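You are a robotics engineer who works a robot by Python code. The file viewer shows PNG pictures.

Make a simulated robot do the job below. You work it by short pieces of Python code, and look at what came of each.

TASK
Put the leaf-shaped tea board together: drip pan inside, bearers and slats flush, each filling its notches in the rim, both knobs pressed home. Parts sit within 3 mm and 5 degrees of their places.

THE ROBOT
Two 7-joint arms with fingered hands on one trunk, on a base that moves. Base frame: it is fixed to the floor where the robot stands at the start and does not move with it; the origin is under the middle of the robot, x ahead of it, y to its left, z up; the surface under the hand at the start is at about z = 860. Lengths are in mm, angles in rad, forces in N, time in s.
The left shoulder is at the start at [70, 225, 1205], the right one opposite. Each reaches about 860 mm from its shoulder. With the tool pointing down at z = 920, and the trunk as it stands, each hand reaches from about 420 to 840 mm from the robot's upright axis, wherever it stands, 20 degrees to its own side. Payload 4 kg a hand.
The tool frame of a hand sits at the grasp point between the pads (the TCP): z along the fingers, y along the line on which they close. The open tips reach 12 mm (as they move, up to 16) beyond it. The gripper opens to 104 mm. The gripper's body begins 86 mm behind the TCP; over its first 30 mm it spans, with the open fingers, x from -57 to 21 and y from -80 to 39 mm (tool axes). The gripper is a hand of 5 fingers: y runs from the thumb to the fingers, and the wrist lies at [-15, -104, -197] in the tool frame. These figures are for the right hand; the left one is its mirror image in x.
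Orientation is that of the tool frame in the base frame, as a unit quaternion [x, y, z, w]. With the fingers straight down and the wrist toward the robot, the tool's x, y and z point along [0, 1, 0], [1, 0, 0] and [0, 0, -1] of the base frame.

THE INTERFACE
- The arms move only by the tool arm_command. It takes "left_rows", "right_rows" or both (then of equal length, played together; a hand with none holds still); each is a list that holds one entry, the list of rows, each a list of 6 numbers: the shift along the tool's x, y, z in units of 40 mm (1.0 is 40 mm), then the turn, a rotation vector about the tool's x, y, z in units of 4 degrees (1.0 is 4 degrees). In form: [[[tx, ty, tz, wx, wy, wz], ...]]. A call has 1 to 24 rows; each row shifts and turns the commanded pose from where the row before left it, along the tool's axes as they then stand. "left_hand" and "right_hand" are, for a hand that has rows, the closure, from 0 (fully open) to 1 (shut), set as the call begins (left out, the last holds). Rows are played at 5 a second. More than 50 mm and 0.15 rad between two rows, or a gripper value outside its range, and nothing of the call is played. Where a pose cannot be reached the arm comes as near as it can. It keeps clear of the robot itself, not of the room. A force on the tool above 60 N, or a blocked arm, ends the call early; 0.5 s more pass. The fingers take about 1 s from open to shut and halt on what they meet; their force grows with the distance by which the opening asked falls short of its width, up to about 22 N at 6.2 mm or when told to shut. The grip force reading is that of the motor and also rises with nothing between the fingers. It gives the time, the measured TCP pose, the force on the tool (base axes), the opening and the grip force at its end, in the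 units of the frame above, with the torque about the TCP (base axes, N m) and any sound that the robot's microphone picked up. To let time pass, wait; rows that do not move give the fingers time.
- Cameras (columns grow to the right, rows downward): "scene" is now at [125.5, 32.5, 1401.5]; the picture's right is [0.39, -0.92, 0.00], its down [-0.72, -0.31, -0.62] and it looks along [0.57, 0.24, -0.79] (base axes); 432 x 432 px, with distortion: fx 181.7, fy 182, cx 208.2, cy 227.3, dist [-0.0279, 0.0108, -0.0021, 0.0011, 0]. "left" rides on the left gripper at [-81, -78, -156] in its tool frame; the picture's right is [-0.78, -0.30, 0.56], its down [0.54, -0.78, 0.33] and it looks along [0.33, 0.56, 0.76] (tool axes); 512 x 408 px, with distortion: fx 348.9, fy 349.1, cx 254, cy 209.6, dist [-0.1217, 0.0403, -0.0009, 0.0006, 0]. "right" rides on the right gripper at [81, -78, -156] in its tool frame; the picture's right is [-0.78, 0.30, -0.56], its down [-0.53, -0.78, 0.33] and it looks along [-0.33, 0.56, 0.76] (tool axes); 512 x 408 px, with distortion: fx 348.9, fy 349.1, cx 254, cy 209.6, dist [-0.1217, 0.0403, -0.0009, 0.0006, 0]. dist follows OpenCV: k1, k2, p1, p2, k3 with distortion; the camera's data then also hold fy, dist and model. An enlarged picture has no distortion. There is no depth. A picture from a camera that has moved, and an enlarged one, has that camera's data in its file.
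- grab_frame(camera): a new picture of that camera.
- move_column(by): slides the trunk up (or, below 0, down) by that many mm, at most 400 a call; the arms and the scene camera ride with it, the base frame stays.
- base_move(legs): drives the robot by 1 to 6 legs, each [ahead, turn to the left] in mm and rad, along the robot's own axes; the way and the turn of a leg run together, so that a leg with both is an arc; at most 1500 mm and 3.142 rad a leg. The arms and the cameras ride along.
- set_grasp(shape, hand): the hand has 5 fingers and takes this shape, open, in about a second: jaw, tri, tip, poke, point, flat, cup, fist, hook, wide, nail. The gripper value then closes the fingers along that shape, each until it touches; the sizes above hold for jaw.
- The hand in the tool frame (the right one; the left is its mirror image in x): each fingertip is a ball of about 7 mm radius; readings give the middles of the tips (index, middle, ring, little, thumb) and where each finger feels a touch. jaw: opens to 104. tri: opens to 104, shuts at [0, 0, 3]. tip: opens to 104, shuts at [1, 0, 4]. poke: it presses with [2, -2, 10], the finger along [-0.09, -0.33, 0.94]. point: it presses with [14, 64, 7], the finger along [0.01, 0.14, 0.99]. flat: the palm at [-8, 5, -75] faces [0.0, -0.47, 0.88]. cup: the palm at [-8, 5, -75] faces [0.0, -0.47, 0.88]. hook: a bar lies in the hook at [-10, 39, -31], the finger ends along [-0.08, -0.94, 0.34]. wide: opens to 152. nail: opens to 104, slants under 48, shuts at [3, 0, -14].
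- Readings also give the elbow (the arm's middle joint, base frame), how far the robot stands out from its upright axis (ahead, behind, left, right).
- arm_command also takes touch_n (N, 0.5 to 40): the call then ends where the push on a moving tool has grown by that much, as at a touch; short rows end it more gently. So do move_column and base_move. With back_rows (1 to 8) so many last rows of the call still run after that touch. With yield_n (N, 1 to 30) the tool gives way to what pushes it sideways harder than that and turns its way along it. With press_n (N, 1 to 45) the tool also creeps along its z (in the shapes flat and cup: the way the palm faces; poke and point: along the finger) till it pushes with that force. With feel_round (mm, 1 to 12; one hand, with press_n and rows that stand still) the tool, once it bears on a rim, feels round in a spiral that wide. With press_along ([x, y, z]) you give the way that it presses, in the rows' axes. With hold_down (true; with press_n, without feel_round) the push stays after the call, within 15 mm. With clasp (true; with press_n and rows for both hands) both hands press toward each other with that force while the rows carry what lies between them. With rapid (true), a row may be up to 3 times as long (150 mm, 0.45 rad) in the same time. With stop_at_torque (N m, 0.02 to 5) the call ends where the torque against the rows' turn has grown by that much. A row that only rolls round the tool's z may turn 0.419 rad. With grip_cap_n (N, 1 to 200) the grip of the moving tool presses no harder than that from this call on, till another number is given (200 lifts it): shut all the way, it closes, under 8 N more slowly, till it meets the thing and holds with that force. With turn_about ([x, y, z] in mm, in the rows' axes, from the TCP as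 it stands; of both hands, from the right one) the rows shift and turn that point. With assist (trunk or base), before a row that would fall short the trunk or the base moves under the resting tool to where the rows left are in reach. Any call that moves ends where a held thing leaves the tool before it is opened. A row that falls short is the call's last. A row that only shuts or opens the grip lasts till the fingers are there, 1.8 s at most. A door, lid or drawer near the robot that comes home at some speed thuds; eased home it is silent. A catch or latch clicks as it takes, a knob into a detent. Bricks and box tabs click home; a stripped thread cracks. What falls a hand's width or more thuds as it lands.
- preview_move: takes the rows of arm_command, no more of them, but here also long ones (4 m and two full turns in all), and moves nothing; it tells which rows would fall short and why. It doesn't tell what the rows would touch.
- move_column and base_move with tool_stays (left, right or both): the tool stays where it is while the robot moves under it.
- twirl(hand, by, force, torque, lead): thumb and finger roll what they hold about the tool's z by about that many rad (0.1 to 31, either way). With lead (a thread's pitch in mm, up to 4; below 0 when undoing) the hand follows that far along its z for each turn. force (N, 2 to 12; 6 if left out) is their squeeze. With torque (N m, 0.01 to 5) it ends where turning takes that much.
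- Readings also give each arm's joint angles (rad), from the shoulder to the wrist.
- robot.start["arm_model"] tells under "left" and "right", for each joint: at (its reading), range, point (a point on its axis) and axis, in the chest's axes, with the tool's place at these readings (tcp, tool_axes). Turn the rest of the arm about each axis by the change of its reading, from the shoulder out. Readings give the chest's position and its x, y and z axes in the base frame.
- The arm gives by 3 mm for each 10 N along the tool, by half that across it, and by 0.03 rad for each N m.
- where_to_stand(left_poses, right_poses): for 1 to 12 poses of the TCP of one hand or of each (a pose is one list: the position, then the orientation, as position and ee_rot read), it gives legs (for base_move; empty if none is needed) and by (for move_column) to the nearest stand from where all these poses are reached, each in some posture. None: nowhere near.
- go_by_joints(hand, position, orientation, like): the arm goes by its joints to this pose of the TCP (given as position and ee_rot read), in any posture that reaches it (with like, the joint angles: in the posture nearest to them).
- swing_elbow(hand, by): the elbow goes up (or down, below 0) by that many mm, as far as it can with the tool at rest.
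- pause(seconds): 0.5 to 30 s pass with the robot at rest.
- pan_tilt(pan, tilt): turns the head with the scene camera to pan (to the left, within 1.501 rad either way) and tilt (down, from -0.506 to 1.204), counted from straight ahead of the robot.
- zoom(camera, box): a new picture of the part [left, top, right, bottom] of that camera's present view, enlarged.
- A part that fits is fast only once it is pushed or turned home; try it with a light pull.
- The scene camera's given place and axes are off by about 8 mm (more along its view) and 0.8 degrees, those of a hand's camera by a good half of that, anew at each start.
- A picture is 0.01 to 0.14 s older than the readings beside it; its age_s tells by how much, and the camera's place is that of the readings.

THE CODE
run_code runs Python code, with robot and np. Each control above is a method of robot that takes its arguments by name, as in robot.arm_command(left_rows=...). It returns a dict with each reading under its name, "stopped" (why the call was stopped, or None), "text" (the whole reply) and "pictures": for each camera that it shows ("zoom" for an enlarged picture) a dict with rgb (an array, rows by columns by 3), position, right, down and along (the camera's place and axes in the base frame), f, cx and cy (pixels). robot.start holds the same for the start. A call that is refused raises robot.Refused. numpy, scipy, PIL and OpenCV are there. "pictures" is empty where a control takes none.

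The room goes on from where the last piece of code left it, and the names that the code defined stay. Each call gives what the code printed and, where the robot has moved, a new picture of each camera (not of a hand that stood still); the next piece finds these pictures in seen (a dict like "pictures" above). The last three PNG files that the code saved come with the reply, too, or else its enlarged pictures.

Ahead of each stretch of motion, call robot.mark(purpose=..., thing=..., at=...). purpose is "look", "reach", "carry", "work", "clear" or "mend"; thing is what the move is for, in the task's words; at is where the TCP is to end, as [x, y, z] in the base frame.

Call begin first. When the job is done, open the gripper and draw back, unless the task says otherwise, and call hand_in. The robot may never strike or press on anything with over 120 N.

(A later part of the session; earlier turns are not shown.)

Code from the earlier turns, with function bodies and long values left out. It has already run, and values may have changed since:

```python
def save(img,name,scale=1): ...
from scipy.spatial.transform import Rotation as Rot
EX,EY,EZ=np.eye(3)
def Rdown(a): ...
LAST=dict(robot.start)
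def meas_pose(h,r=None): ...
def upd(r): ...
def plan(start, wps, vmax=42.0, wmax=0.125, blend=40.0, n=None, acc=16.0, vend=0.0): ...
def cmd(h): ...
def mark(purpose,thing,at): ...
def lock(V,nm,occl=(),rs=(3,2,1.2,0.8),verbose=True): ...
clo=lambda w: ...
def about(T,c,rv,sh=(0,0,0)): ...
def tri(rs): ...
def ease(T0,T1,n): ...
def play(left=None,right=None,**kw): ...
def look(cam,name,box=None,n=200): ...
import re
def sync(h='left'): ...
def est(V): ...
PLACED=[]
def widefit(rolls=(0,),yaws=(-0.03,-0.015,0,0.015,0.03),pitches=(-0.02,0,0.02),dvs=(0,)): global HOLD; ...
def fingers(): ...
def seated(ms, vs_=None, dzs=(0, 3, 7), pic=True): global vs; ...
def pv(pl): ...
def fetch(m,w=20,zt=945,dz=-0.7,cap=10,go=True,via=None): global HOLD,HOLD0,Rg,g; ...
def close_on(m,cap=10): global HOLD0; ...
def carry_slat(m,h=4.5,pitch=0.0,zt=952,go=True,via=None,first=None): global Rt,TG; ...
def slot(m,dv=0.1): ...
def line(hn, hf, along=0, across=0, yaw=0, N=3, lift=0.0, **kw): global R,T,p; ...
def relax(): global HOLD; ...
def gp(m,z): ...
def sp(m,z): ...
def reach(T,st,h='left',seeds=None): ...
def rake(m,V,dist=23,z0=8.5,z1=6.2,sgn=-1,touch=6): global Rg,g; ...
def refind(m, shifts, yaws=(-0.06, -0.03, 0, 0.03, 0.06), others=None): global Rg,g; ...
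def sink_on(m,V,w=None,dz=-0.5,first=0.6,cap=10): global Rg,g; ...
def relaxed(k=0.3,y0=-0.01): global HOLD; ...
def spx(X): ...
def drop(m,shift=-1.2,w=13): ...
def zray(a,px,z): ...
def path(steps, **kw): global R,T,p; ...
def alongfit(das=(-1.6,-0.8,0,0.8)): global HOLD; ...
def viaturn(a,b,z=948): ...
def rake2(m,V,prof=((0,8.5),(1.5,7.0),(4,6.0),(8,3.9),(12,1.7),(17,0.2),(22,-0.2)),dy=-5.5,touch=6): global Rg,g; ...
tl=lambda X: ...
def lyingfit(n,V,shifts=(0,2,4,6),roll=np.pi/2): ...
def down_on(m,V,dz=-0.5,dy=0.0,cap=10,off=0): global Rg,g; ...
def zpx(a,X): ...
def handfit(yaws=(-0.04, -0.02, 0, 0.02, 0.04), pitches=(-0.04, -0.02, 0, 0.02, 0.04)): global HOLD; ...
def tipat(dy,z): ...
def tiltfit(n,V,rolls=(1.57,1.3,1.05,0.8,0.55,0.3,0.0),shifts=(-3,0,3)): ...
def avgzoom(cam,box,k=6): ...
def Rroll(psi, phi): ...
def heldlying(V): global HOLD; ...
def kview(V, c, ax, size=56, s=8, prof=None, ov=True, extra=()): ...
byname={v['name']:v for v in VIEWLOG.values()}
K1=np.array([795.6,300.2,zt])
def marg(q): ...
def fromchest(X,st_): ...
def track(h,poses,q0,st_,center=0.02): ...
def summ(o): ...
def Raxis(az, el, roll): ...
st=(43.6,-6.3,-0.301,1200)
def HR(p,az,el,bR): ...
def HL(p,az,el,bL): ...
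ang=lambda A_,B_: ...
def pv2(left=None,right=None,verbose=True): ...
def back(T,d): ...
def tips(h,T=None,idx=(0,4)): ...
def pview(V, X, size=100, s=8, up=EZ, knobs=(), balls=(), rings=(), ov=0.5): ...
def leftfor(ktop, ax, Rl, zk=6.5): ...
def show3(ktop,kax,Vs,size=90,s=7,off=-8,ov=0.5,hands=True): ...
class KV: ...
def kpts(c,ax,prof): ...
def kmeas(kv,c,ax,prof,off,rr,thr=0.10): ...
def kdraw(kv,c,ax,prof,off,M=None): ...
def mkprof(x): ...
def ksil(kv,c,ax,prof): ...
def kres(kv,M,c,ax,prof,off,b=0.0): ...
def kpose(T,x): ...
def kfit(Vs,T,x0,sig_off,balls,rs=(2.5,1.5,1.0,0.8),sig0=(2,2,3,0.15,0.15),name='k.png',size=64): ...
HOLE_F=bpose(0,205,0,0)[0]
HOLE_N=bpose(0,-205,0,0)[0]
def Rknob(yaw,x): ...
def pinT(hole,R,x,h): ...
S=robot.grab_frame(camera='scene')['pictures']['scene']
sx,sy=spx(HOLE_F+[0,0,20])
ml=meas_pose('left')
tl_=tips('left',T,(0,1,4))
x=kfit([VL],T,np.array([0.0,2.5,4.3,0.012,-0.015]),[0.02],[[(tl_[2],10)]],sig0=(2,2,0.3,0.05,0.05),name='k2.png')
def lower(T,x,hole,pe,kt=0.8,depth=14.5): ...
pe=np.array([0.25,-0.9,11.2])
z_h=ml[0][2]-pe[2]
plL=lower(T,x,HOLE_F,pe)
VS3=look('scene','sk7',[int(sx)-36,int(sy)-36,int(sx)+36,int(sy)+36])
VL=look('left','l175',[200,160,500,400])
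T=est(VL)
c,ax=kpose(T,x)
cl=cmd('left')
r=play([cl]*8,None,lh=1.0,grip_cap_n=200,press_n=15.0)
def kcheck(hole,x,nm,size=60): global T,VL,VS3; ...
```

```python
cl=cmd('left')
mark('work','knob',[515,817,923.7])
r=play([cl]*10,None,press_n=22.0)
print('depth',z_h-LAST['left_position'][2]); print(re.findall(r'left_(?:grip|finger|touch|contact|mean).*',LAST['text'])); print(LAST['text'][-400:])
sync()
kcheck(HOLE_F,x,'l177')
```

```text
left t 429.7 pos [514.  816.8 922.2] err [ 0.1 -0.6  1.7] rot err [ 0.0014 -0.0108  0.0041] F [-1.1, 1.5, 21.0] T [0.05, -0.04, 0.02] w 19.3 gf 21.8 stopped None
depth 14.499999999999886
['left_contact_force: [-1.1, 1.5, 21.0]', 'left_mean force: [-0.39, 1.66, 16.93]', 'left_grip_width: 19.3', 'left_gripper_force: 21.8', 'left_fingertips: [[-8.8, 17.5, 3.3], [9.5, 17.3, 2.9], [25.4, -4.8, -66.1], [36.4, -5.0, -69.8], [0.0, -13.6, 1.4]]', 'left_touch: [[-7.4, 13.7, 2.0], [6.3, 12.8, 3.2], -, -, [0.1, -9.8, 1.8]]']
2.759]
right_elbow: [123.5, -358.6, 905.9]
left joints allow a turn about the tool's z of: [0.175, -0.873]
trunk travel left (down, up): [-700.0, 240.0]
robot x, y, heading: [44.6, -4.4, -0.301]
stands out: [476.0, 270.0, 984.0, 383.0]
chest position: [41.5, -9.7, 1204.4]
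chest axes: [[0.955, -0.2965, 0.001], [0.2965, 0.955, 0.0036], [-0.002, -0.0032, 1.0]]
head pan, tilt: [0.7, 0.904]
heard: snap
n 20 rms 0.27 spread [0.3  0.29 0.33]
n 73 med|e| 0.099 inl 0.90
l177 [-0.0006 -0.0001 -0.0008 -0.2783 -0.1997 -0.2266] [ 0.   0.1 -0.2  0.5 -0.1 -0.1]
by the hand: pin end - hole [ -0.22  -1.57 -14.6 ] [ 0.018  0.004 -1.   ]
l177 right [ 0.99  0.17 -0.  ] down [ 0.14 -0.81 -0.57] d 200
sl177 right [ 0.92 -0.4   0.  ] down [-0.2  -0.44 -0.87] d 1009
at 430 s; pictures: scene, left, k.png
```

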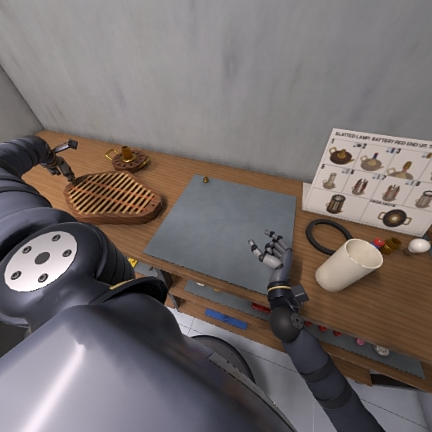

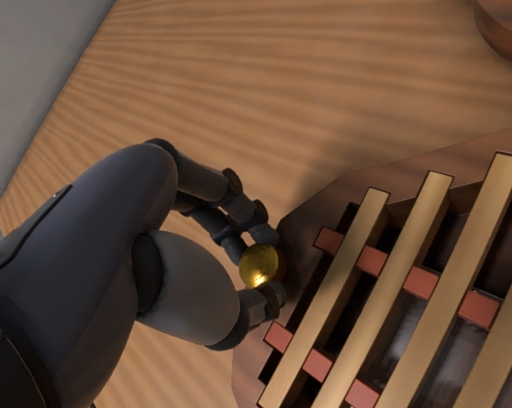

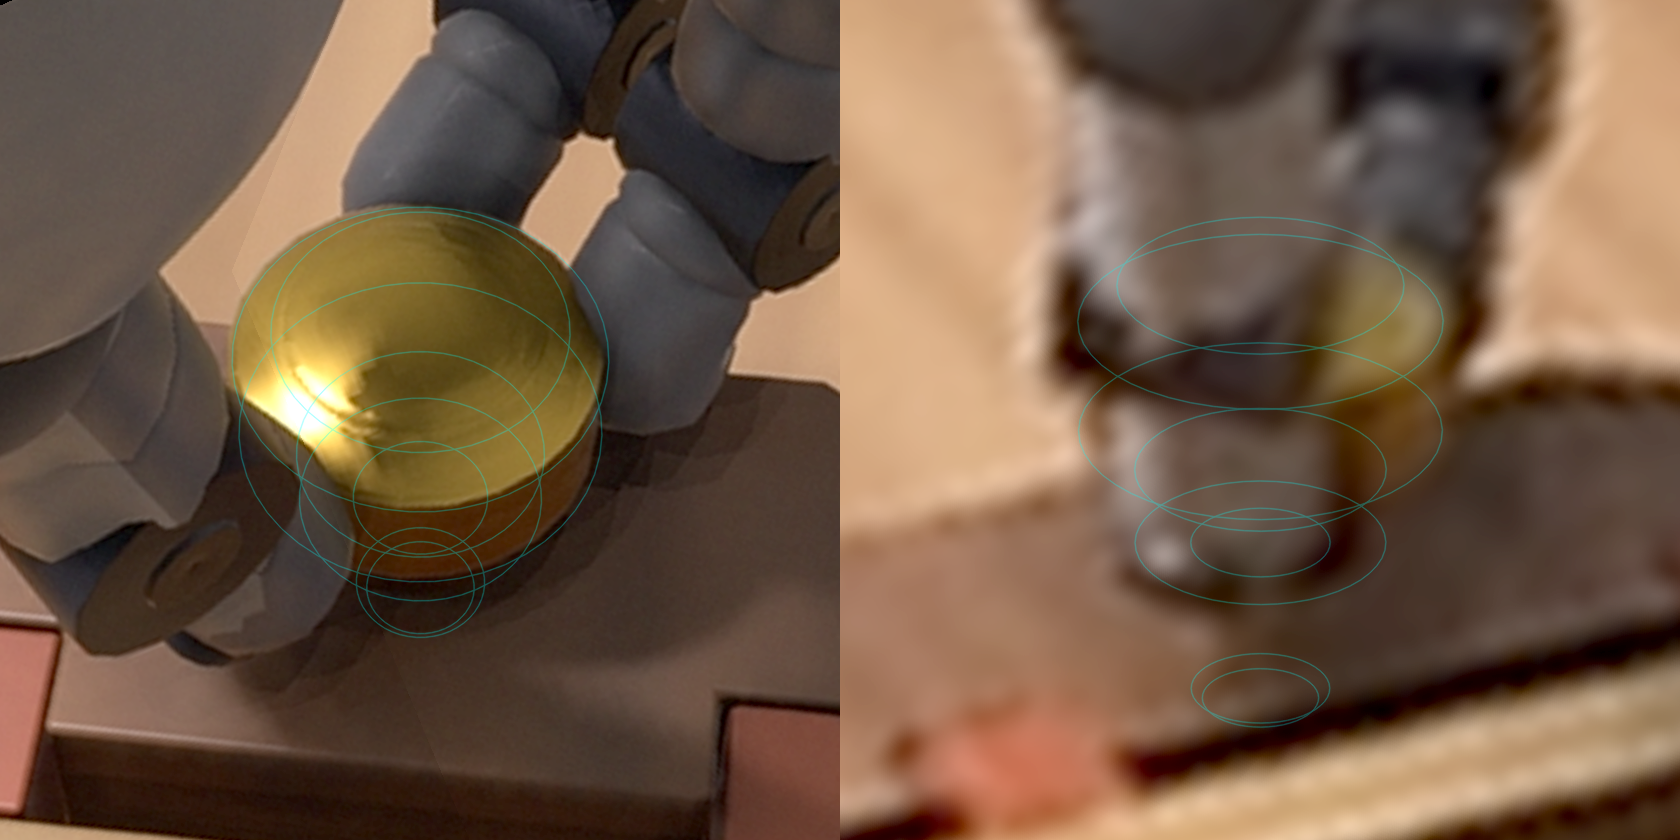

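```python
cl=cmd('left'); print(cl[0],LAST['left_position'])
mark('work','knob',[514.5,817,924.5])
r=play([cl]*7,None,press_n=3.0,press_along=[0,0,-1])
print('depth',z_h-LAST['left_position'][2]); print(re.findall(r'left_(?:grip|finger|touch|contact|mean).*',LAST['text'])); print(LAST['text'][-100:])
sync(); print(cmd('left')[0])
kcheck(HOLE_F,x,'l178')
```

```text
[513.93710767 817.29544576 910.71754774] [514.0, 816.8, 922.2]
left t 431.3 pos [514.4 817.9 924.3] err [ 0.5  0.6 13.6] rot err [-0.0069  0.     -0.0009] F [-0.4, -1.8, -4.4] T [-0.04, 0.02, 0.02] w 18.4 gf 21.7 stopped None
depth 12.399999999999977
['left_contact_force: [-0.4, -1.8, -4.4]', 'left_mean force: [-1.37, -1.55, -0.73]', 'left_grip_width: 18.4', 'left_gripper_force: 21.7', 'left_fingertips: [[-8.8, 17.5, 3.3], [9.5, 17.3, 2.9], [25.4, -4.8, -66.1], [36.4, -5.0, -69.8], [0.1, -15.3, 1.8]]', 'left_touch: [[-7.2, 13.4, 3.0], [7.0, 12.3, 3.0], -, -, [-0.2, -10.7, 2.0]]']
55, -0.2967, -0.0002], [0.2967, 0.955, -0.0008], [0.0004, 0.0007, 1.0]]
head pan, tilt: [0.7, 0.904]
n 20 rms 0.27 spread [0.36 0.33 0.18]
[514.07983627 817.38043685 925.7164698 ]
n 71 med|e| 0.088 inl 0.96
l178 [ 0.0008  0.0015 -0.0005  0.1251 -0.4113  0.5704] [ 0.  -0.4 -0.2  0.7  0.4  0.5]
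by the hand: pin end - hole [ -0.2   -1.12 -12.55] [ 0.006 -0.005 -1.   ]
l178 right [ 0.98  0.19 -0.  ] down [ 0.16 -0.82 -0.56] d 201
sl178 right [ 0.92 -0.4   0.  ] down [-0.2  -0.45 -0.87] d 1004
at 431 s; pictures: scene, right, k.png
```

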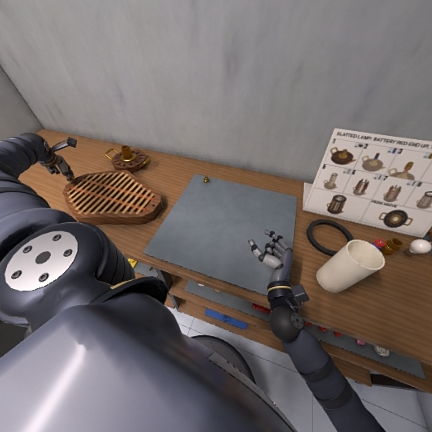

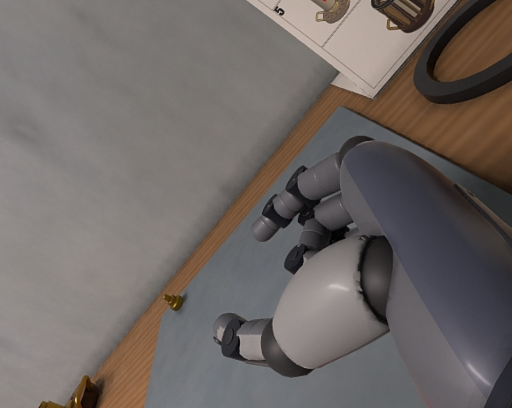

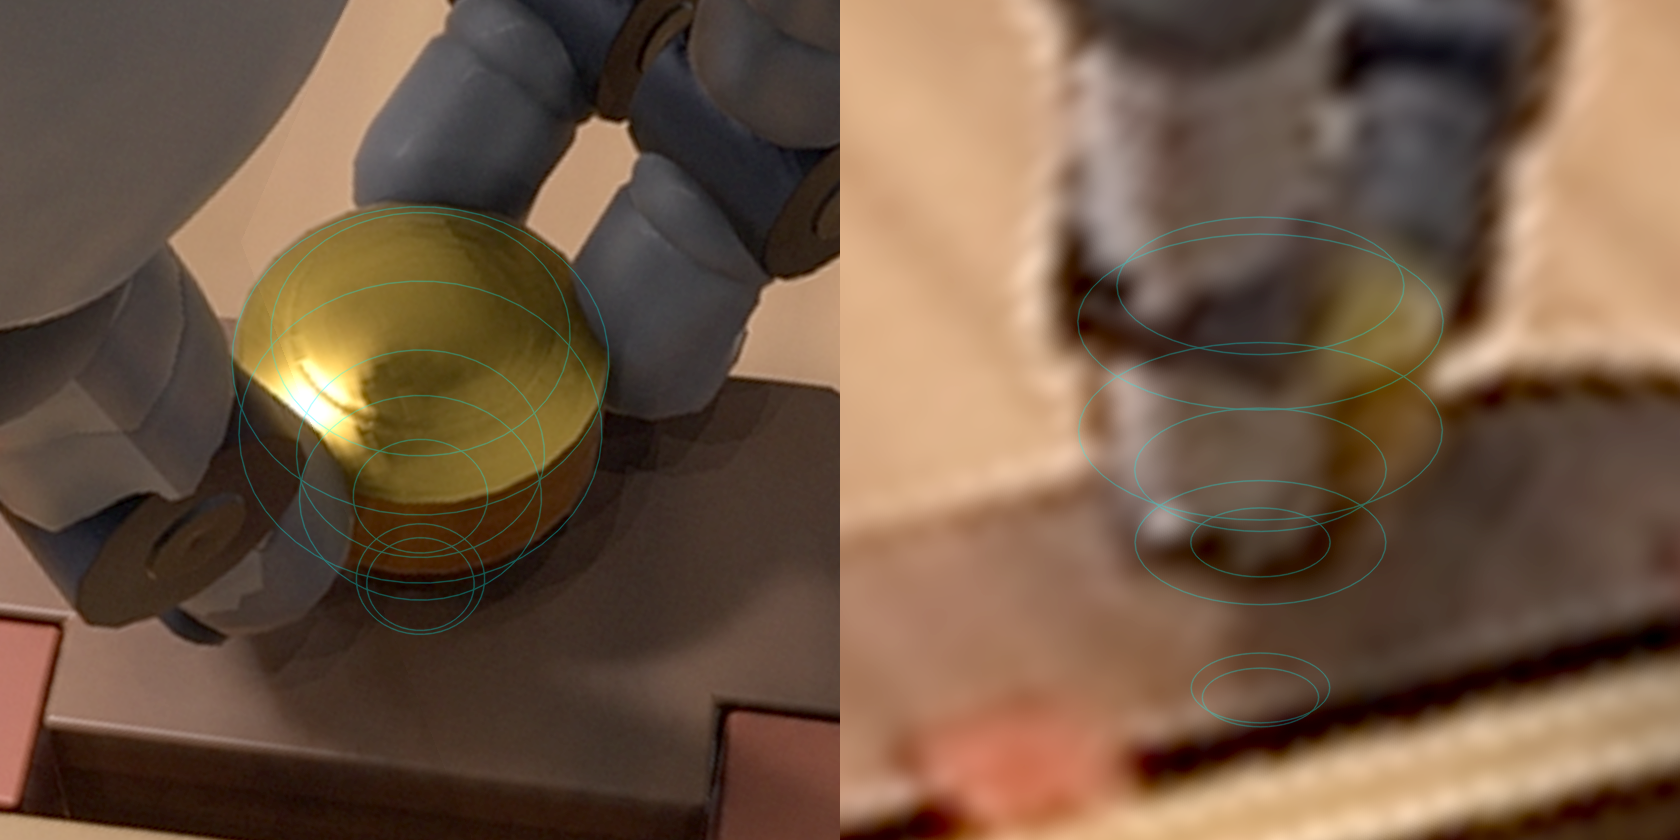

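```python
H2=0.72; s2=(43.6,-6.3,H2,1200)
qR=LAST['right_joint angles']; qL=LAST['left_joint angles']
sync('right'); cr=cmd('right'); cl=cmd('left')
TRm=(np.array([660,100,985.]),Rdown(0.2)); TLm=(np.array([500,480,1000.]),Rdown(0.8))
plL=[cl]*2+plan(cl,[(cl[0]+[0,0,60],cl[1]),TLm],blend=45)
plR=plan(cr,[TRm]); print(len(plL),len(plR))
n=max(len(plL),len(plR))
plL=[cl]*2+plan(cl,[(cl[0]+[0,0,60],cl[1]),TLm],blend=45,n=n-2); plR=plan(cr,[TRm],n=n)
def rep(nm,o): print(nm,'err %.1f'%max(x[1] for x in o),'marg %.2f'%min(marg(x[0]).min() for x in o),'q',o[-1][0].round(2),'elbows',[tuple(int(v) for v in x[2][3]) for x in o[::max(1,len(o)//4)]+o[-1:]])
oR=track('right',plR,qR,st); oL=track('left',plL,qL,st); rep('R',oR); rep('L',oL)
a,b=oR[-1][0],oL[-1][0]; oR=[];oL=[]
for h in np.linspace(-0.3,H2,11):
    s_=(43.6,-6.3,h,1200); oR+=track('right',[TRm],a,s_); oL+=track('left',[TLm],b,s_); a,b=oR[-1][0],oL[-1][0]
rep('turn R',oR); rep('turn L',oL)
YP=0.2; Tp=(K1+[0,0,13],Rdown(YP)); oR=track('right',ease(TRm,Tp,8),a,s2); rep('pick',oR)
for PH2,AZ2 in (((615,280,990),2.1),((615,280,990),2.3),((590,250,990),2.2)):
    TRh2=HR(PH2,AZ2,0,-90); TLh2=HL(PH2,AZ2,0,0)
    o=track('right',ease(Tp,TRh2,14),oR[-1][0],s2); rep('ho R %.2f'%ang(Tp[1],TRh2[1]),o)
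    o=track('left',ease(TLm,back(TLh2,110),14)+ease(back(TLh2,110),TLh2,4),b,s2); rep('ho L %.2f'%ang(TLm[1],TLh2[1]),o)
    Ti=(HOLE_N+[0,0,30],Rdown(AZ2-np.pi/2)); o=track('left',ease(TLh2,Ti,14),o[-1][0],s2); rep('ins L',o)
pv2(plL,plR); save(S['rgb'][:8,:8],'x.png')
```

```text
n 18 rms 0.26 spread [0.36 0.49 0.27]
14 17
R err 69.6 marg 0.03 q [ 1.61 -0.37 -1.72  0.87  1.19 -1.07  0.99] elbows [(115, -345, 894), (207, -357, 936), (304, -337, 1020), (362, -268, 1115), (371, -199, 1209), (371, -199, 1209)]
L err 0.0 marg 0.33 q [ 1.21  2.12 -1.38  2.18  1.01 -1.18  1.38] elbows [(242, 511, 1192), (222, 515, 1205), (145, 515, 1233), (118, 509, 1250), (126, 509, 1257), (126, 509, 1257)]
turn R err 68.0 marg 0.03 q [ 1.57  1.14 -1.63  2.03  0.9  -1.44  1.48] elbows [(371, -198, 1209), (420, -211, 1210), (467, -230, 1209), (507, -240, 1207), (536, -244, 1203), (554, -245, 1198), (554, -245, 1198)]
turn L err 0.0 marg 0.33 q [ 1.42  0.36 -1.35  1.42  0.83 -1.42  1.11] elbows [(126, 509, 1259), (133, 540, 1222), (137, 550, 1175), (136, 541, 1151), (128, 521, 1149), (117, 489, 1156), (117, 489, 1156)]
pick err 0.0 marg 0.51 q [ 1.35  0.36 -1.5   0.73  0.86 -1.05  1.1 ] elbows [(556, -237, 1195), (570, -181, 1180), (569, -92, 1154), (547, -13, 1134), (540, 1, 1130)]
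ho R 1.92 err 0.0 marg 0.59 q [ 0.91  0.78 -0.81  1.36  1.87 -1.23  2.04] elbows [(540, 0, 1130), (546, -13, 1133), (557, -54, 1123), (555, -118, 1088), (543, -159, 1062), (542, -162, 1060)]
ho L 1.59 err 0.0 marg 0.41 q [ 0.68  0.01 -0.65  1.14  1.76 -0.55  0.25] elbows [(115, 490, 1156), (76, 502, 1119), (47, 476, 1033), (73, 399, 960), (112, 354, 953), (119, 347, 954)]
ins L err 0.0 marg 0.43 q [ 1.29  0.24 -1.36  1.36  0.76 -1.25  0.95] elbows [(117, 352, 955), (104, 408, 988), (105, 454, 1044), (126, 464, 1091), (142, 460, 1112), (144, 460, 1113)]
ho R 1.82 err 0.0 marg 0.48 q [ 1.01  0.68 -0.84  1.13  1.93 -1.44  1.81] elbows [(540, 0, 1130), (544, -5, 1135), (552, -29, 1132), (556, -82, 1100), (549, -121, 1072), (548, -124, 1070)]
ho L 1.57 err 0.0 marg 0.56 q [ 0.74  0.16 -0.98  1.31  1.3  -0.1   0.95] elbows [(115, 490, 1156), (69, 504, 1116), (20, 483, 1031), (21, 429, 965), (86, 402, 970), (96, 387, 965)]
ins L err 0.0 marg 0.54 q [ 1.21  0.17 -1.24  1.34  0.6  -1.42  1.08] elbows [(95, 382, 960), (90, 384, 958), (103, 424, 1003), (133, 441, 1057), (154, 440, 1087), (156, 441, 1091)]
ho R 1.87 err 0.0 marg 0.56 q [ 0.89  0.86 -0.83  1.44  1.96 -1.26  1.97] elbows [(540, 0, 1130), (549, -20, 1133), (560, -69, 1123), (556, -139, 1091), (543, -184, 1069), (541, -187, 1067)]
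ho L 1.58 err 0.0 marg 0.59 q [ 0.7   0.19 -0.98  1.4   1.53 -0.17  0.71] elbows [(115, 490, 1156), (67, 505, 1116), (15, 485, 1032), (14, 420, 955), (71, 391, 954), (81, 387, 956)]
ins L err 0.0 marg 0.61 q [ 1.27  0.21 -1.32  1.35  0.69 -1.33  1.03] elbows [(81, 393, 961), (77, 411, 973), (93, 447, 1024), (126, 458, 1077), (148, 453, 1104), (149, 453, 1106)]
right hand would fall short: row 16 (row 16: the arm would meet the robot's body; short by 3.0 mm and 0.035 rad; no clear posture reaches the last pose from here; it does with the base 100.0 mm ahead and 0.0 to the left; it does with the tool turned by [0.262, 0.052, 0.0] rad about the base axes; with assist the robot looks for a place from which the rows are in reach)
left fingertips at the last pose, as now bent (base frame): [[518.0, 486.0, 997.0], [505.0, 499.0, 997.0], [479.0, 494.0, 1066.0], [470.0, 502.0, 1070.0], [490.0, 469.0, 998.0]]
right fingertips at the last pose, as now bent (base frame): [[689.0, 106.0, 981.0], [658.0, 90.0, 1032.0], [658.0, 74.0, 1041.0], [658.0, 63.0, 1047.
at 431 s; pictures: scene, x.png
```

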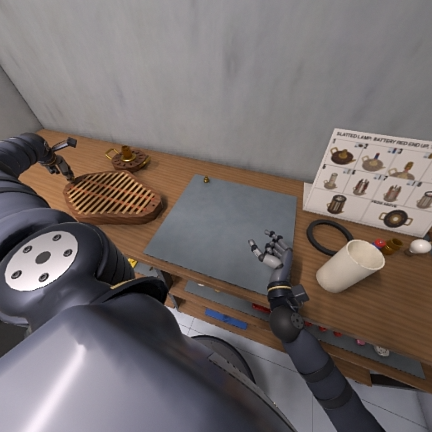

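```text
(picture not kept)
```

```python
TRm=(np.array([635,10,965.]),Rdown(0.3)); TLm=(np.array([510,470,1000.]),Rdown(0.8))
n=max(len(plan(cr,[TRm])),14)
plL=[cl]*2+plan(cl,[(cl[0]+[0,0,60],cl[1]),TLm],blend=45,n=n-2); plR=plan(cr,[TRm],n=n)
oR=track('right',plR,qR,st); oL=track('left',plL,qL,st); rep('R',oR); rep('L',oL)
a,b=oR[-1][0],oL[-1][0]; oR=[];oL=[]
for h in np.linspace(-0.3,H2,11):
    s_=(43.6,-6.3,h,1200); oR+=track('right',[TRm],a,s_); oL+=track('left',[TLm],b,s_); a,b=oR[-1][0],oL[-1][0]
rep('turn R',oR); rep('turn L',oL)
print([tuple(int(v) for v in T[0]) for T in plL[:7]])
pv2(plL,plR); save(S['rgb'][:8,:8],'x.png')
```

```text
R err 0.0 marg 0.32 q [ 1.42 -0.08 -1.5   1.27  0.94 -1.15  0.84] elbows [(114, -347, 894), (195, -384, 943), (284, -392, 1031), (343, -350, 1113), (366, -293, 1153), (366, -293, 1153)]
L err 0.0 marg 0.33 q [ 1.2   2.07 -1.36  2.18  1.   -1.21  1.4 ] elbows [(242, 511, 1192), (222, 515, 1205), (147, 515, 1233), (126, 510, 1249), (140, 511, 1254), (140, 511, 1254)]
turn R err 0.0 marg 0.26 q [ 1.27  1.47 -1.4   2.25  0.85 -1.29  1.32] elbows [(366, -293, 1153), (408, -316, 1150), (445, -331, 1151), (475, -339, 1155), (493, -342, 1165), (497, -341, 1188), (497, -341, 1188)]
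turn L err 0.0 marg 0.33 q [ 1.42  0.33 -1.35  1.39  0.82 -1.42  1.12] elbows [(140, 511, 1256), (147, 540, 1216), (151, 547, 1170), (149, 537, 1150), (139, 515, 1150), (128, 482, 1157), (128, 482, 1157)]
[(514, 817, 925), (514, 817, 925), (514, 817, 933), (514, 817, 952), (513, 810, 977), (513, 786, 986), (513, 754, 988)]
every row is in reach
left fingertips at the last pose, as now bent (base frame): [[529.0, 476.0, 997.0], [515.0, 489.0, 997.0], [489.0, 484.0, 1066.0], [480.0, 492.0, 1070.0], [500.0, 459.0, 998.0]]
right fingertips at the last pose, as now bent (base frame): [[664.0, 19.0, 961.0], [634.0, 0.0, 1012.0], [636.0, -16.0, 1021.0], [637.0, -27.0, 1027.0], [605.0, 1.0, 962.0]]
at 431 s; pictures: scene, x.png
```

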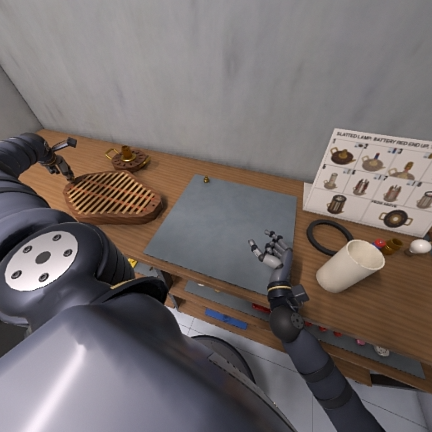

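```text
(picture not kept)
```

```python
plL=[cl]*3+plan(cl,[(cl[0]+[0,0,60],cl[1]),TLm],blend=45,n=n-3)
mark('clear','knob',TLm[0])
r=play(plL,plR,lh=clo(42),rh=clo(46)); print(re.findall(r'(?:right|left)_(?:grip_w|joint a|elbow).*',LAST['text']),LAST['text'][-60:])
S=robot.grab_frame(camera='scene')['pictures']['scene']; sx,sy=spx(HOLE_F+[0,0,10])
VS3=look('scene','sk8',[int(sx)-30,int(sy)-30,int(sx)+42,int(sy)+42])
save(np.hstack([pview(VS3,HOLE_F+[0,0,10],70,10,knobs=k_,ov=0.4) for k_ in ([],[(HOLE_F+[0,0,21],-EZ)])]),'k.png')
```

```text
left t 435.9 pos [512.  470.  999.2] err [ 2.   0.  -0.8] rot err [-0.0004 -0.0063  0.002 ] F [0.0, 0.7, 0.4] T [0.01, 0.02, 0.02] w 42.5 gf 0.0 stopped None
right t 435.9 pos [634.3  10.4 963.9] err [-0.7  0.4 -1.1] rot err [-0.0044  0.0008 -0.0062] F [-0.6, 0.3, -1.5] T [-0.03, 0.02, -0.01] w 44.8 gf 0.0 stopped None
['left_grip_width: 42.5', 'left_joint angles: [1.457, 2.059, -1.531, 2.183, 0.948, -1.299, 1.344]', 'left_elbow: [136.0, 514.0, 1219.4]', 'right_grip_width: 44.8', 'right_joint angles: [1.604, -0.093, -1.752, 1.276, 1.133, -0.976, 0.963]', 'right_elbow: [372.5, -293.4, 1213.1]'] 0.0005], [0.0003, 0.0004, 1.0]]
head pan, tilt: [0.7, 0.904]
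sk8 right [ 0.92 -0.4   0.  ] down [-0.2  -0.45 -0.87] d 1004
sk8 right [ 0.92 -0.4   0.  ] down [-0.2  -0.45 -0.87] d 1004
at 436 s; pictures: scene, right, left, k.png
```

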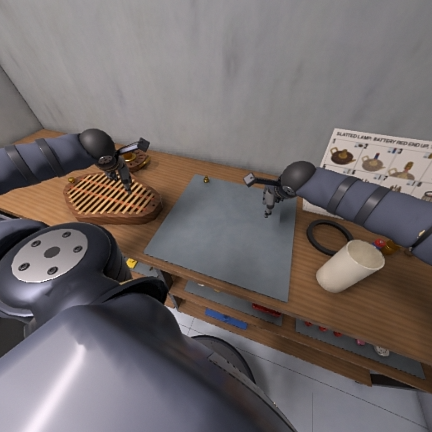

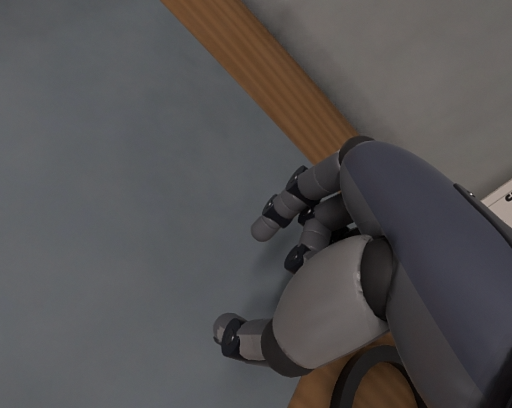

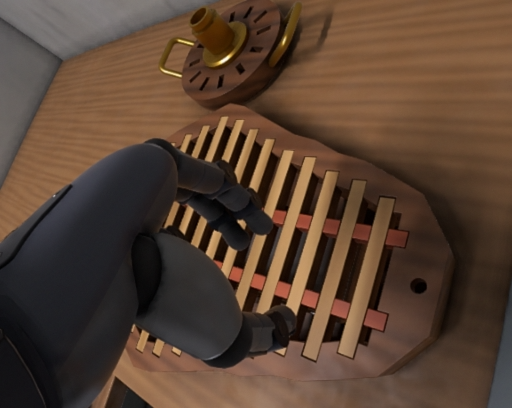

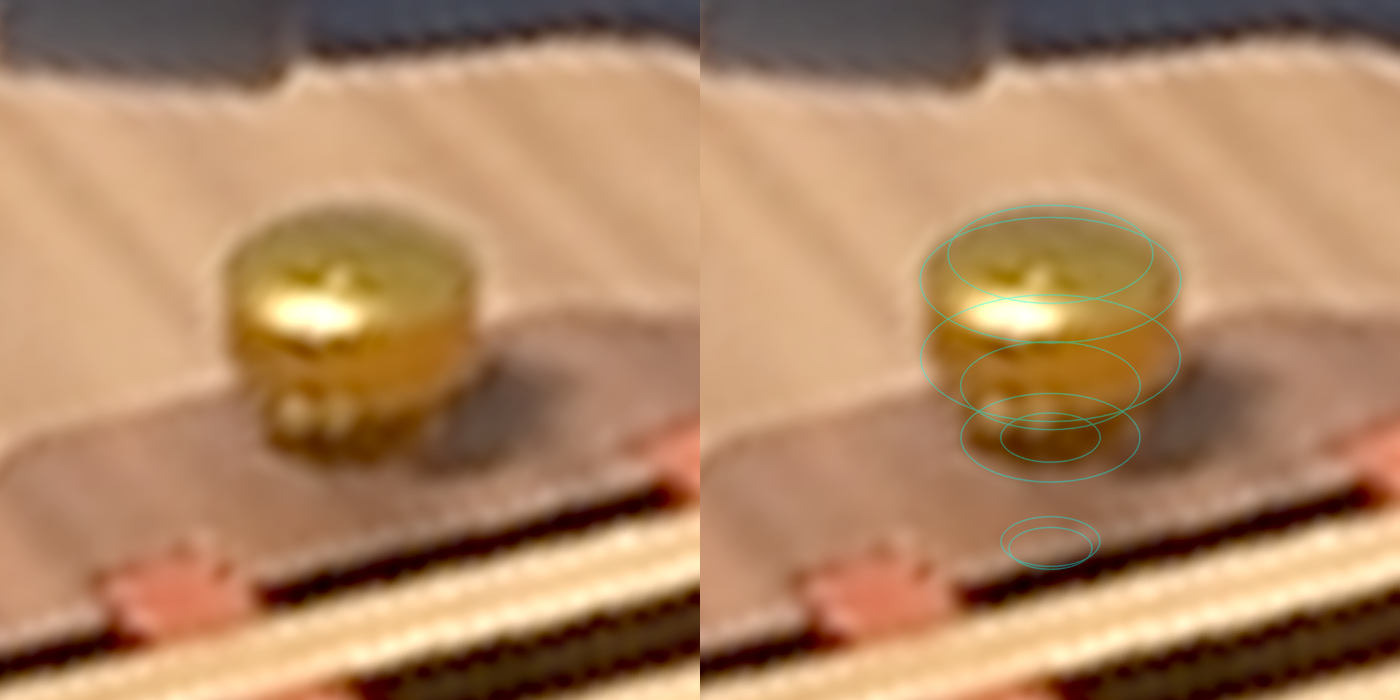

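```python
VL=look('left','l179',[130,90,480,400]); lock(VL,['board']+PLACED); byname['l179']=VL
mark('reach','knob',TRm[0])
r=robot.base_move(legs=[[0,H2+0.301]],tool_stays='both'); upd(r); print(r['stopped']); print(r['text'][:1800])
```

```text
n 170 med|e| 0.089 inl 0.88
l179 [ 0.0001  0.     -0.0012  0.3398  0.1207 -0.5324] [-1.2  0.7  0.6  0.4  0.2  0.2]
None
clock: 445.1
left_position: [508.7, 473.0, 999.1]
left_ee_rot: [0.373, 0.928, 0.002, 0.002]
left_contact_force: [0.5, -0.7, -0.2]
left_ft_torque: [0.01, 0.02, 0.05]
left_grip_width: 42.5
left_gripper_force: 0.1
left_shape: tri
left_fingertips: [[-8.8, 28.8, 4.1], [8.4, 28.0, 3.5], [25.5, -6.5, -54.4], [37.1, -8.2, -62.2], [-0.3, -29.1, 2.0]]
left_joint angles: [1.511, 0.339, -1.501, 1.389, 0.911, -1.342, 1.19]
left_elbow: [123.4, 487.4, 1187.4]
right_position: [635.5, 12.7, 964.6]
right_ee_rot: [0.59, 0.807, 0.0, 0.001]
right_contact_force: [-0.6, 0.4, 1.2]
right_ft_torque: [-0.01, -0.01, 0.02]
right_grip_width: 44.8
right_gripper_force: 0.0
right_shape: tip
right_fingertips: [[0.0, 29.9, 3.6], [-9.4, -3.0, -47.1], [-24.7, -6.3, -56.4], [-35.6, -9.1, -61.9], [0.3, -31.2, 3.3]]
right_joint angles: [1.689, 1.471, -1.848, 2.251, 0.843, -1.246, 1.351]
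right_elbow: [501.6, -337.2, 1207.4]
trunk travel left (down, up): [-699.0, 241.0]
robot x, y, heading: [44.9, -5.6, 0.728]
stands out: [729.0, 270.0, 384.0, 621.0]
chest position: [44.8, -6.5, 1202.1]
chest axes: [[0.7481, 0.6636, -0.0002], [-0.6636, 0.7481, 0.0], [0.0002, 0.0001, 1.0]]
head pan, tilt: [0.7, 0.904]
at 445 s; pictures: scene, 2944_zoom.png, 2945_zoom.png, 2946_zoom.png
```

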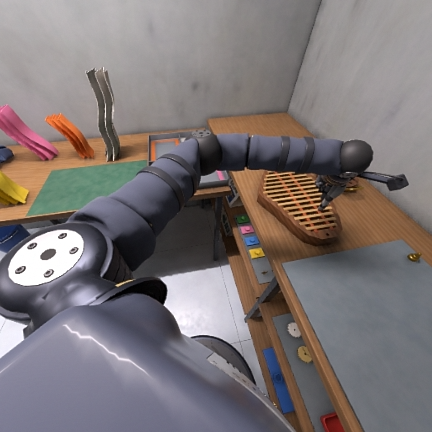

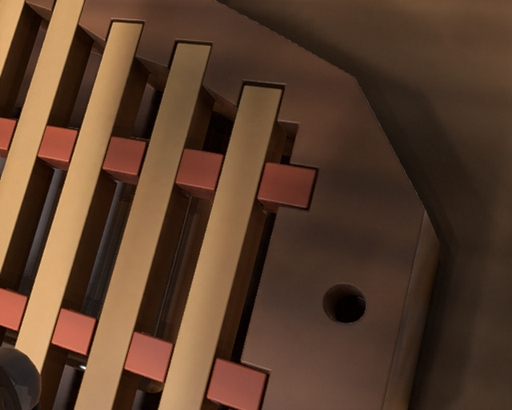

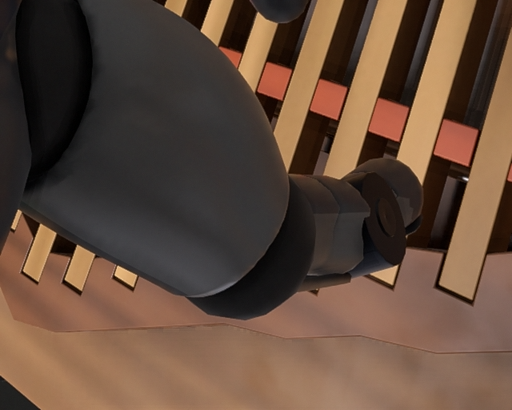

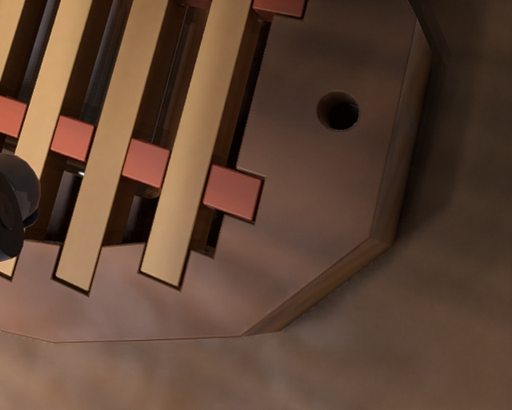

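```python
st=(44.8,-6.3,0.727,1200); sync('left'); sync('right')
VL=look('left','l180',[130,90,480,400]); lock(VL,['board']+PLACED); T=est(VL); ml=meas_pose('left'); print('tool-meas',(T[0]-ml[0]).round(2),'tool-cmd',(T[0]-cmd('left')[0]).round(2))
S=robot.grab_frame(camera='scene')['pictures']['scene']; print(spx(K1),spx([615,280,990]),spx(HOLE_N))
VS4=look('scene','sk9',[360,220,432,292])
qR=LAST['right_joint angles']; qL=LAST['left_joint angles']; cr=cmd('right'); cl=cmd('left')
PH=np.array([615,280,990.]); AZ=2.3; TRh=HR(PH,AZ,0,-90); TLh=HL(PH,AZ,0,0)
Rp=Rdown(0.2); Thov=(np.array([K1[0],K1[1],922.]),Rp); Tw=back(TLh,100); Tw=(Tw[0]+[0,0,12],Tw[1])
plL=plan(cl,[Tw]); n=len(plL); plR=plan(cr,[(Thov[0]+[-12,-25,35],Rp),Thov],blend=40,n=n)
oR=track('right',plR,qR,st); oL=track('left',plL,qL,st); rep('R',oR); rep('L',oL); print(n,Tw[0],[tuple(x[2][5].astype(int).tolist()) for x in oL[::2]])
pv2(plL,plR)
Tp=(K1+[0,0,13],Rp); pv2(right=plR[::2]+[Tp]+plan(Tp,[(Tp[0]+[0,0,50],Rp),TRh],blend=45,vmax=30,wmax=0.115)[::2]+[TRh])
save(pview(VS4,K1+[0,0,17],70,10,knobs=[(K1,EZ)],ov=0.4),'k.png')
```

```text
n 24 rms 0.28 spread [0.25 0.47 0.54]
n 15 rms 0.28 spread [0.56 0.23 0.27]
n 177 med|e| 0.101 inl 0.93
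l180 [ 0.0005 -0.0003 -0.0027 -0.896   0.5617  0.1649] [-0.2 -0.8  0.5  0.2  1.1  1.2]
tool-meas [-0.17 -0.67  0.36] tool-cmd [0.26 0.   0.03]
(np.float64(407.0161877330431), np.float64(257.07193279078814)) (np.float64(392.97217341163355), np.float64(250.13968160585517)) (np.float64(324.46417294693225), np.float64(233.35162269561008))
Traceback (most recent call last):
  File "code25", line 11, in look
    V=_look0(cam,name,box,n)
  File "code21", line 19, in look
    V=mkview(name,cam,tiles(cam,box or [0,0,W,H],n)); addview(V)
                      ~~~~~^^^^^^^^^^^^^^^^^^^^^^^^
  File "code3", line 34, in tiles
    out.append(Z(cam,[int(x),int(y),int(x)+w,int(y)+h]))
               ~^^^^^^^^^^^^^^^^^^^^^^^^^^^^^^^^^^^^^^^
  File "code2", line 5, in Z
    r=robot.zoom(camera=cam,box=list(box))
Refused: 560 is not a number from 0 to 432
at 445 s; pictures: scene, 3000_zoom.png, 3001_zoom.png, 3002_zoom.png
```

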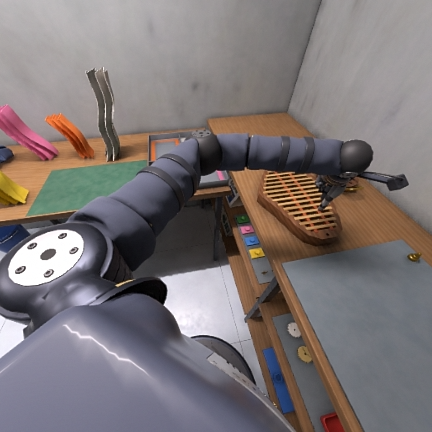

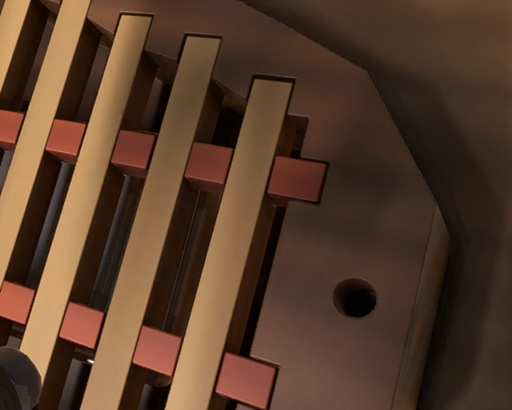

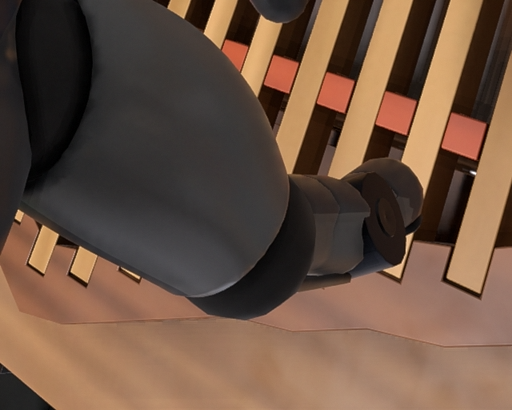

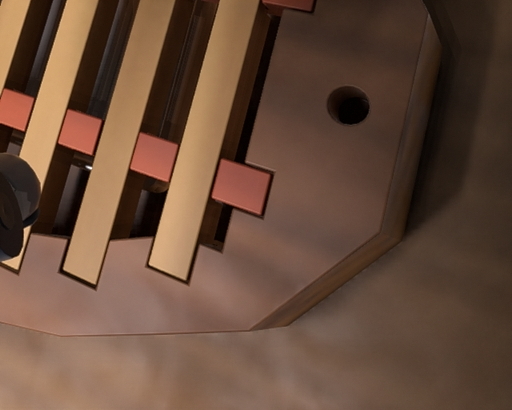

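```python
VS4=look('scene','sk9',[360,220,432,292],n=72)
qR=LAST['right_joint angles']; qL=LAST['left_joint angles']; cr=cmd('right'); cl=cmd('left')
PH=np.array([615,280,990.]); AZ=2.3; TRh=HR(PH,AZ,0,-90); TLh=HL(PH,AZ,0,0)
Rp=Rdown(0.2); Thov=(np.array([K1[0],K1[1],922.]),Rp); Tw=back(TLh,100); Tw=(Tw[0]+[0,0,12],Tw[1])
plL=plan(cl,[Tw]); n=len(plL); plR=plan(cr,[(Thov[0]+[-12,-25,35],Rp),Thov],blend=40,n=n)
oR=track('right',plR,qR,st); oL=track('left',plL,qL,st); rep('R',oR); rep('L',oL); print(n,Tw[0],[tuple(x[2][5].astype(int).tolist()) for x in oL[::2]])
pv2(plL,plR)
Tp=(K1+[0,0,13],Rp); pv2(right=plR[::2]+[Tp]+plan(Tp,[(Tp[0]+[0,0,50],Rp),TRh],blend=45,vmax=30,wmax=0.115)[::2]+[TRh])
save(pview(VS4,K1+[0,0,17],70,10,knobs=[(K1,EZ)],ov=0.4),'k.png')
```

```text
R err 0.0 marg 0.27 q [ 1.4   0.41 -1.47  0.82  0.86 -1.14  1.09] elbows [(505, -333, 1199), (544, -270, 1194), (569, -195, 1183), (575, -114, 1173), (559, -29, 1159), (550, -7, 1148)]
L err 0.0 marg 0.68 q [ 0.99  0.52 -1.37  1.48  1.27  0.14  1.37] elbows [(121, 488, 1181), (86, 503, 1149), (51, 506, 1102), (29, 491, 1051), (27, 477, 1025), (37, 482, 1039)]
15 [ 548.37239787  354.57052122 1002.        ] [(421, 408, 1195), (399, 422, 1189), (374, 437, 1169), (354, 448, 1139), (340, 452, 1101), (333, 450, 1056), (335, 439, 1007), (339, 432, 986)]
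every row is in reach
left fingertips at the last pose, as now bent (base frame): [[572.0, 370.0, 1011.0], [572.0, 370.0, 993.0], [507.0, 391.0, 977.0], [501.0, 395.0, 965.0], [529.0, 333.0, 1002.0]]
right fingertips at the last pose, as now bent (base frame): [[826.0, 306.0, 918.0], [794.0, 291.0, 969.0], [794.0, 274.0, 978.0], [794.0, 263.0, 984.0], [766.0, 294.0, 919.0]]
every row is in reach
right fingertips at the last pose, as now bent (base frame): [[613.0, 283.0, 960.0], [640.0, 239.0, 994.0], [634.0, 222.0, 997.0], [630.0, 210.0, 999.0], [614.0, 282.0, 1021.0]]
sk9 right [ 0.26 -0.96  0.  ] down [-0.56 -0.15 -0.82] d 899
at 445 s; pictures: scene, k.png
```

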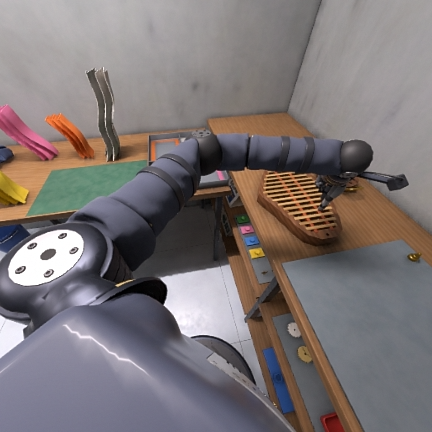

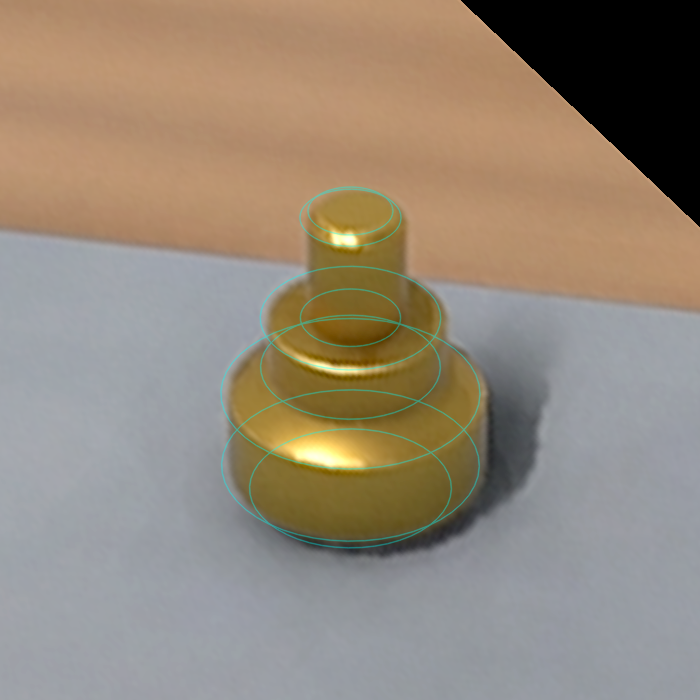

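```python
mark('reach','knob',Thov[0])
r=play(plL,plR,lh=clo(42),rh=clo(46)); print(re.findall(r'(?:right|left)_(?:grip_w|joint a|elbow|fingertips).*',LAST['text']))
S=robot.grab_frame(camera='scene')['pictures']['scene']
VS4=look('scene','sk10',[360,210,432,282],n=72); VR=look('right','r8',[170,200,310,350],n=150)
B_=[(t,7) for t in tips('right')]; X=K1+[0,0,35]
save(np.hstack([pview(V,X,knobs=[(K1,EZ)],balls=B_,ov=0.6) for V in (VR,VS4)]),'k.png')
print([t.round(1) for t in tips('right')])
```

```text
left t 448.4 pos [ 549.5  354.4 1002.3] err [ 1.1 -0.2  0.3] rot err [-0.0013  0.0006  0.0016] F [-0.5, -0.7, -1.2] T [0.0, -0.02, 0.01] w 42.5 gf 0.1 stopped None
right t 448.4 pos [795.2 300.3 921.7] err [-0.4  0.1 -0.3] rot err [-0.0018  0.0041 -0.0031] F [-0.4, 0.7, -0.3] T [0.0, -0.03, 0.02] w 44.8 gf 0.1 stopped None
['left_grip_width: 42.5', 'left_fingertips: [[-8.8, 28.8, 4.1], [8.4, 28.0, 3.5], [25.5, -6.5, -54.4], [37.1, -8.2, -62.2], [-0.3, -29.1, 2.0]]', 'left_joint angles: [0.944, 0.504, -1.311, 1.477, 1.141, 0.113, 1.47]', 'left_elbow: [36.3, 475.6, 1033.6]', 'right_grip_width: 44.8', 'right_fingertips: [[0.0, 29.9, 3.6], [-9.4, -3.0, -47.1], [-24.7, -6.3, -56.4], [-35.6, -9.1, -61.9], [0.3, -31.2, 3.3]]', 'right_joint angles: [1.501, 0.387, -1.758, 0.799, 1.08, -1.044, 1.155]', 'right_elbow: [550.1, -0.9, 1176.0]']
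r8 right [-0.58 -0.82  0.  ] down [-0.69  0.49 -0.53] d 202
sk10 right [ 0.26 -0.96  0.  ] down [-0.54 -0.15 -0.83] d 888
[array([824.5, 306.1, 918. ]), array([764.5, 294.5, 918.5])]
at 448 s; pictures: scene, right, left, k.png
```

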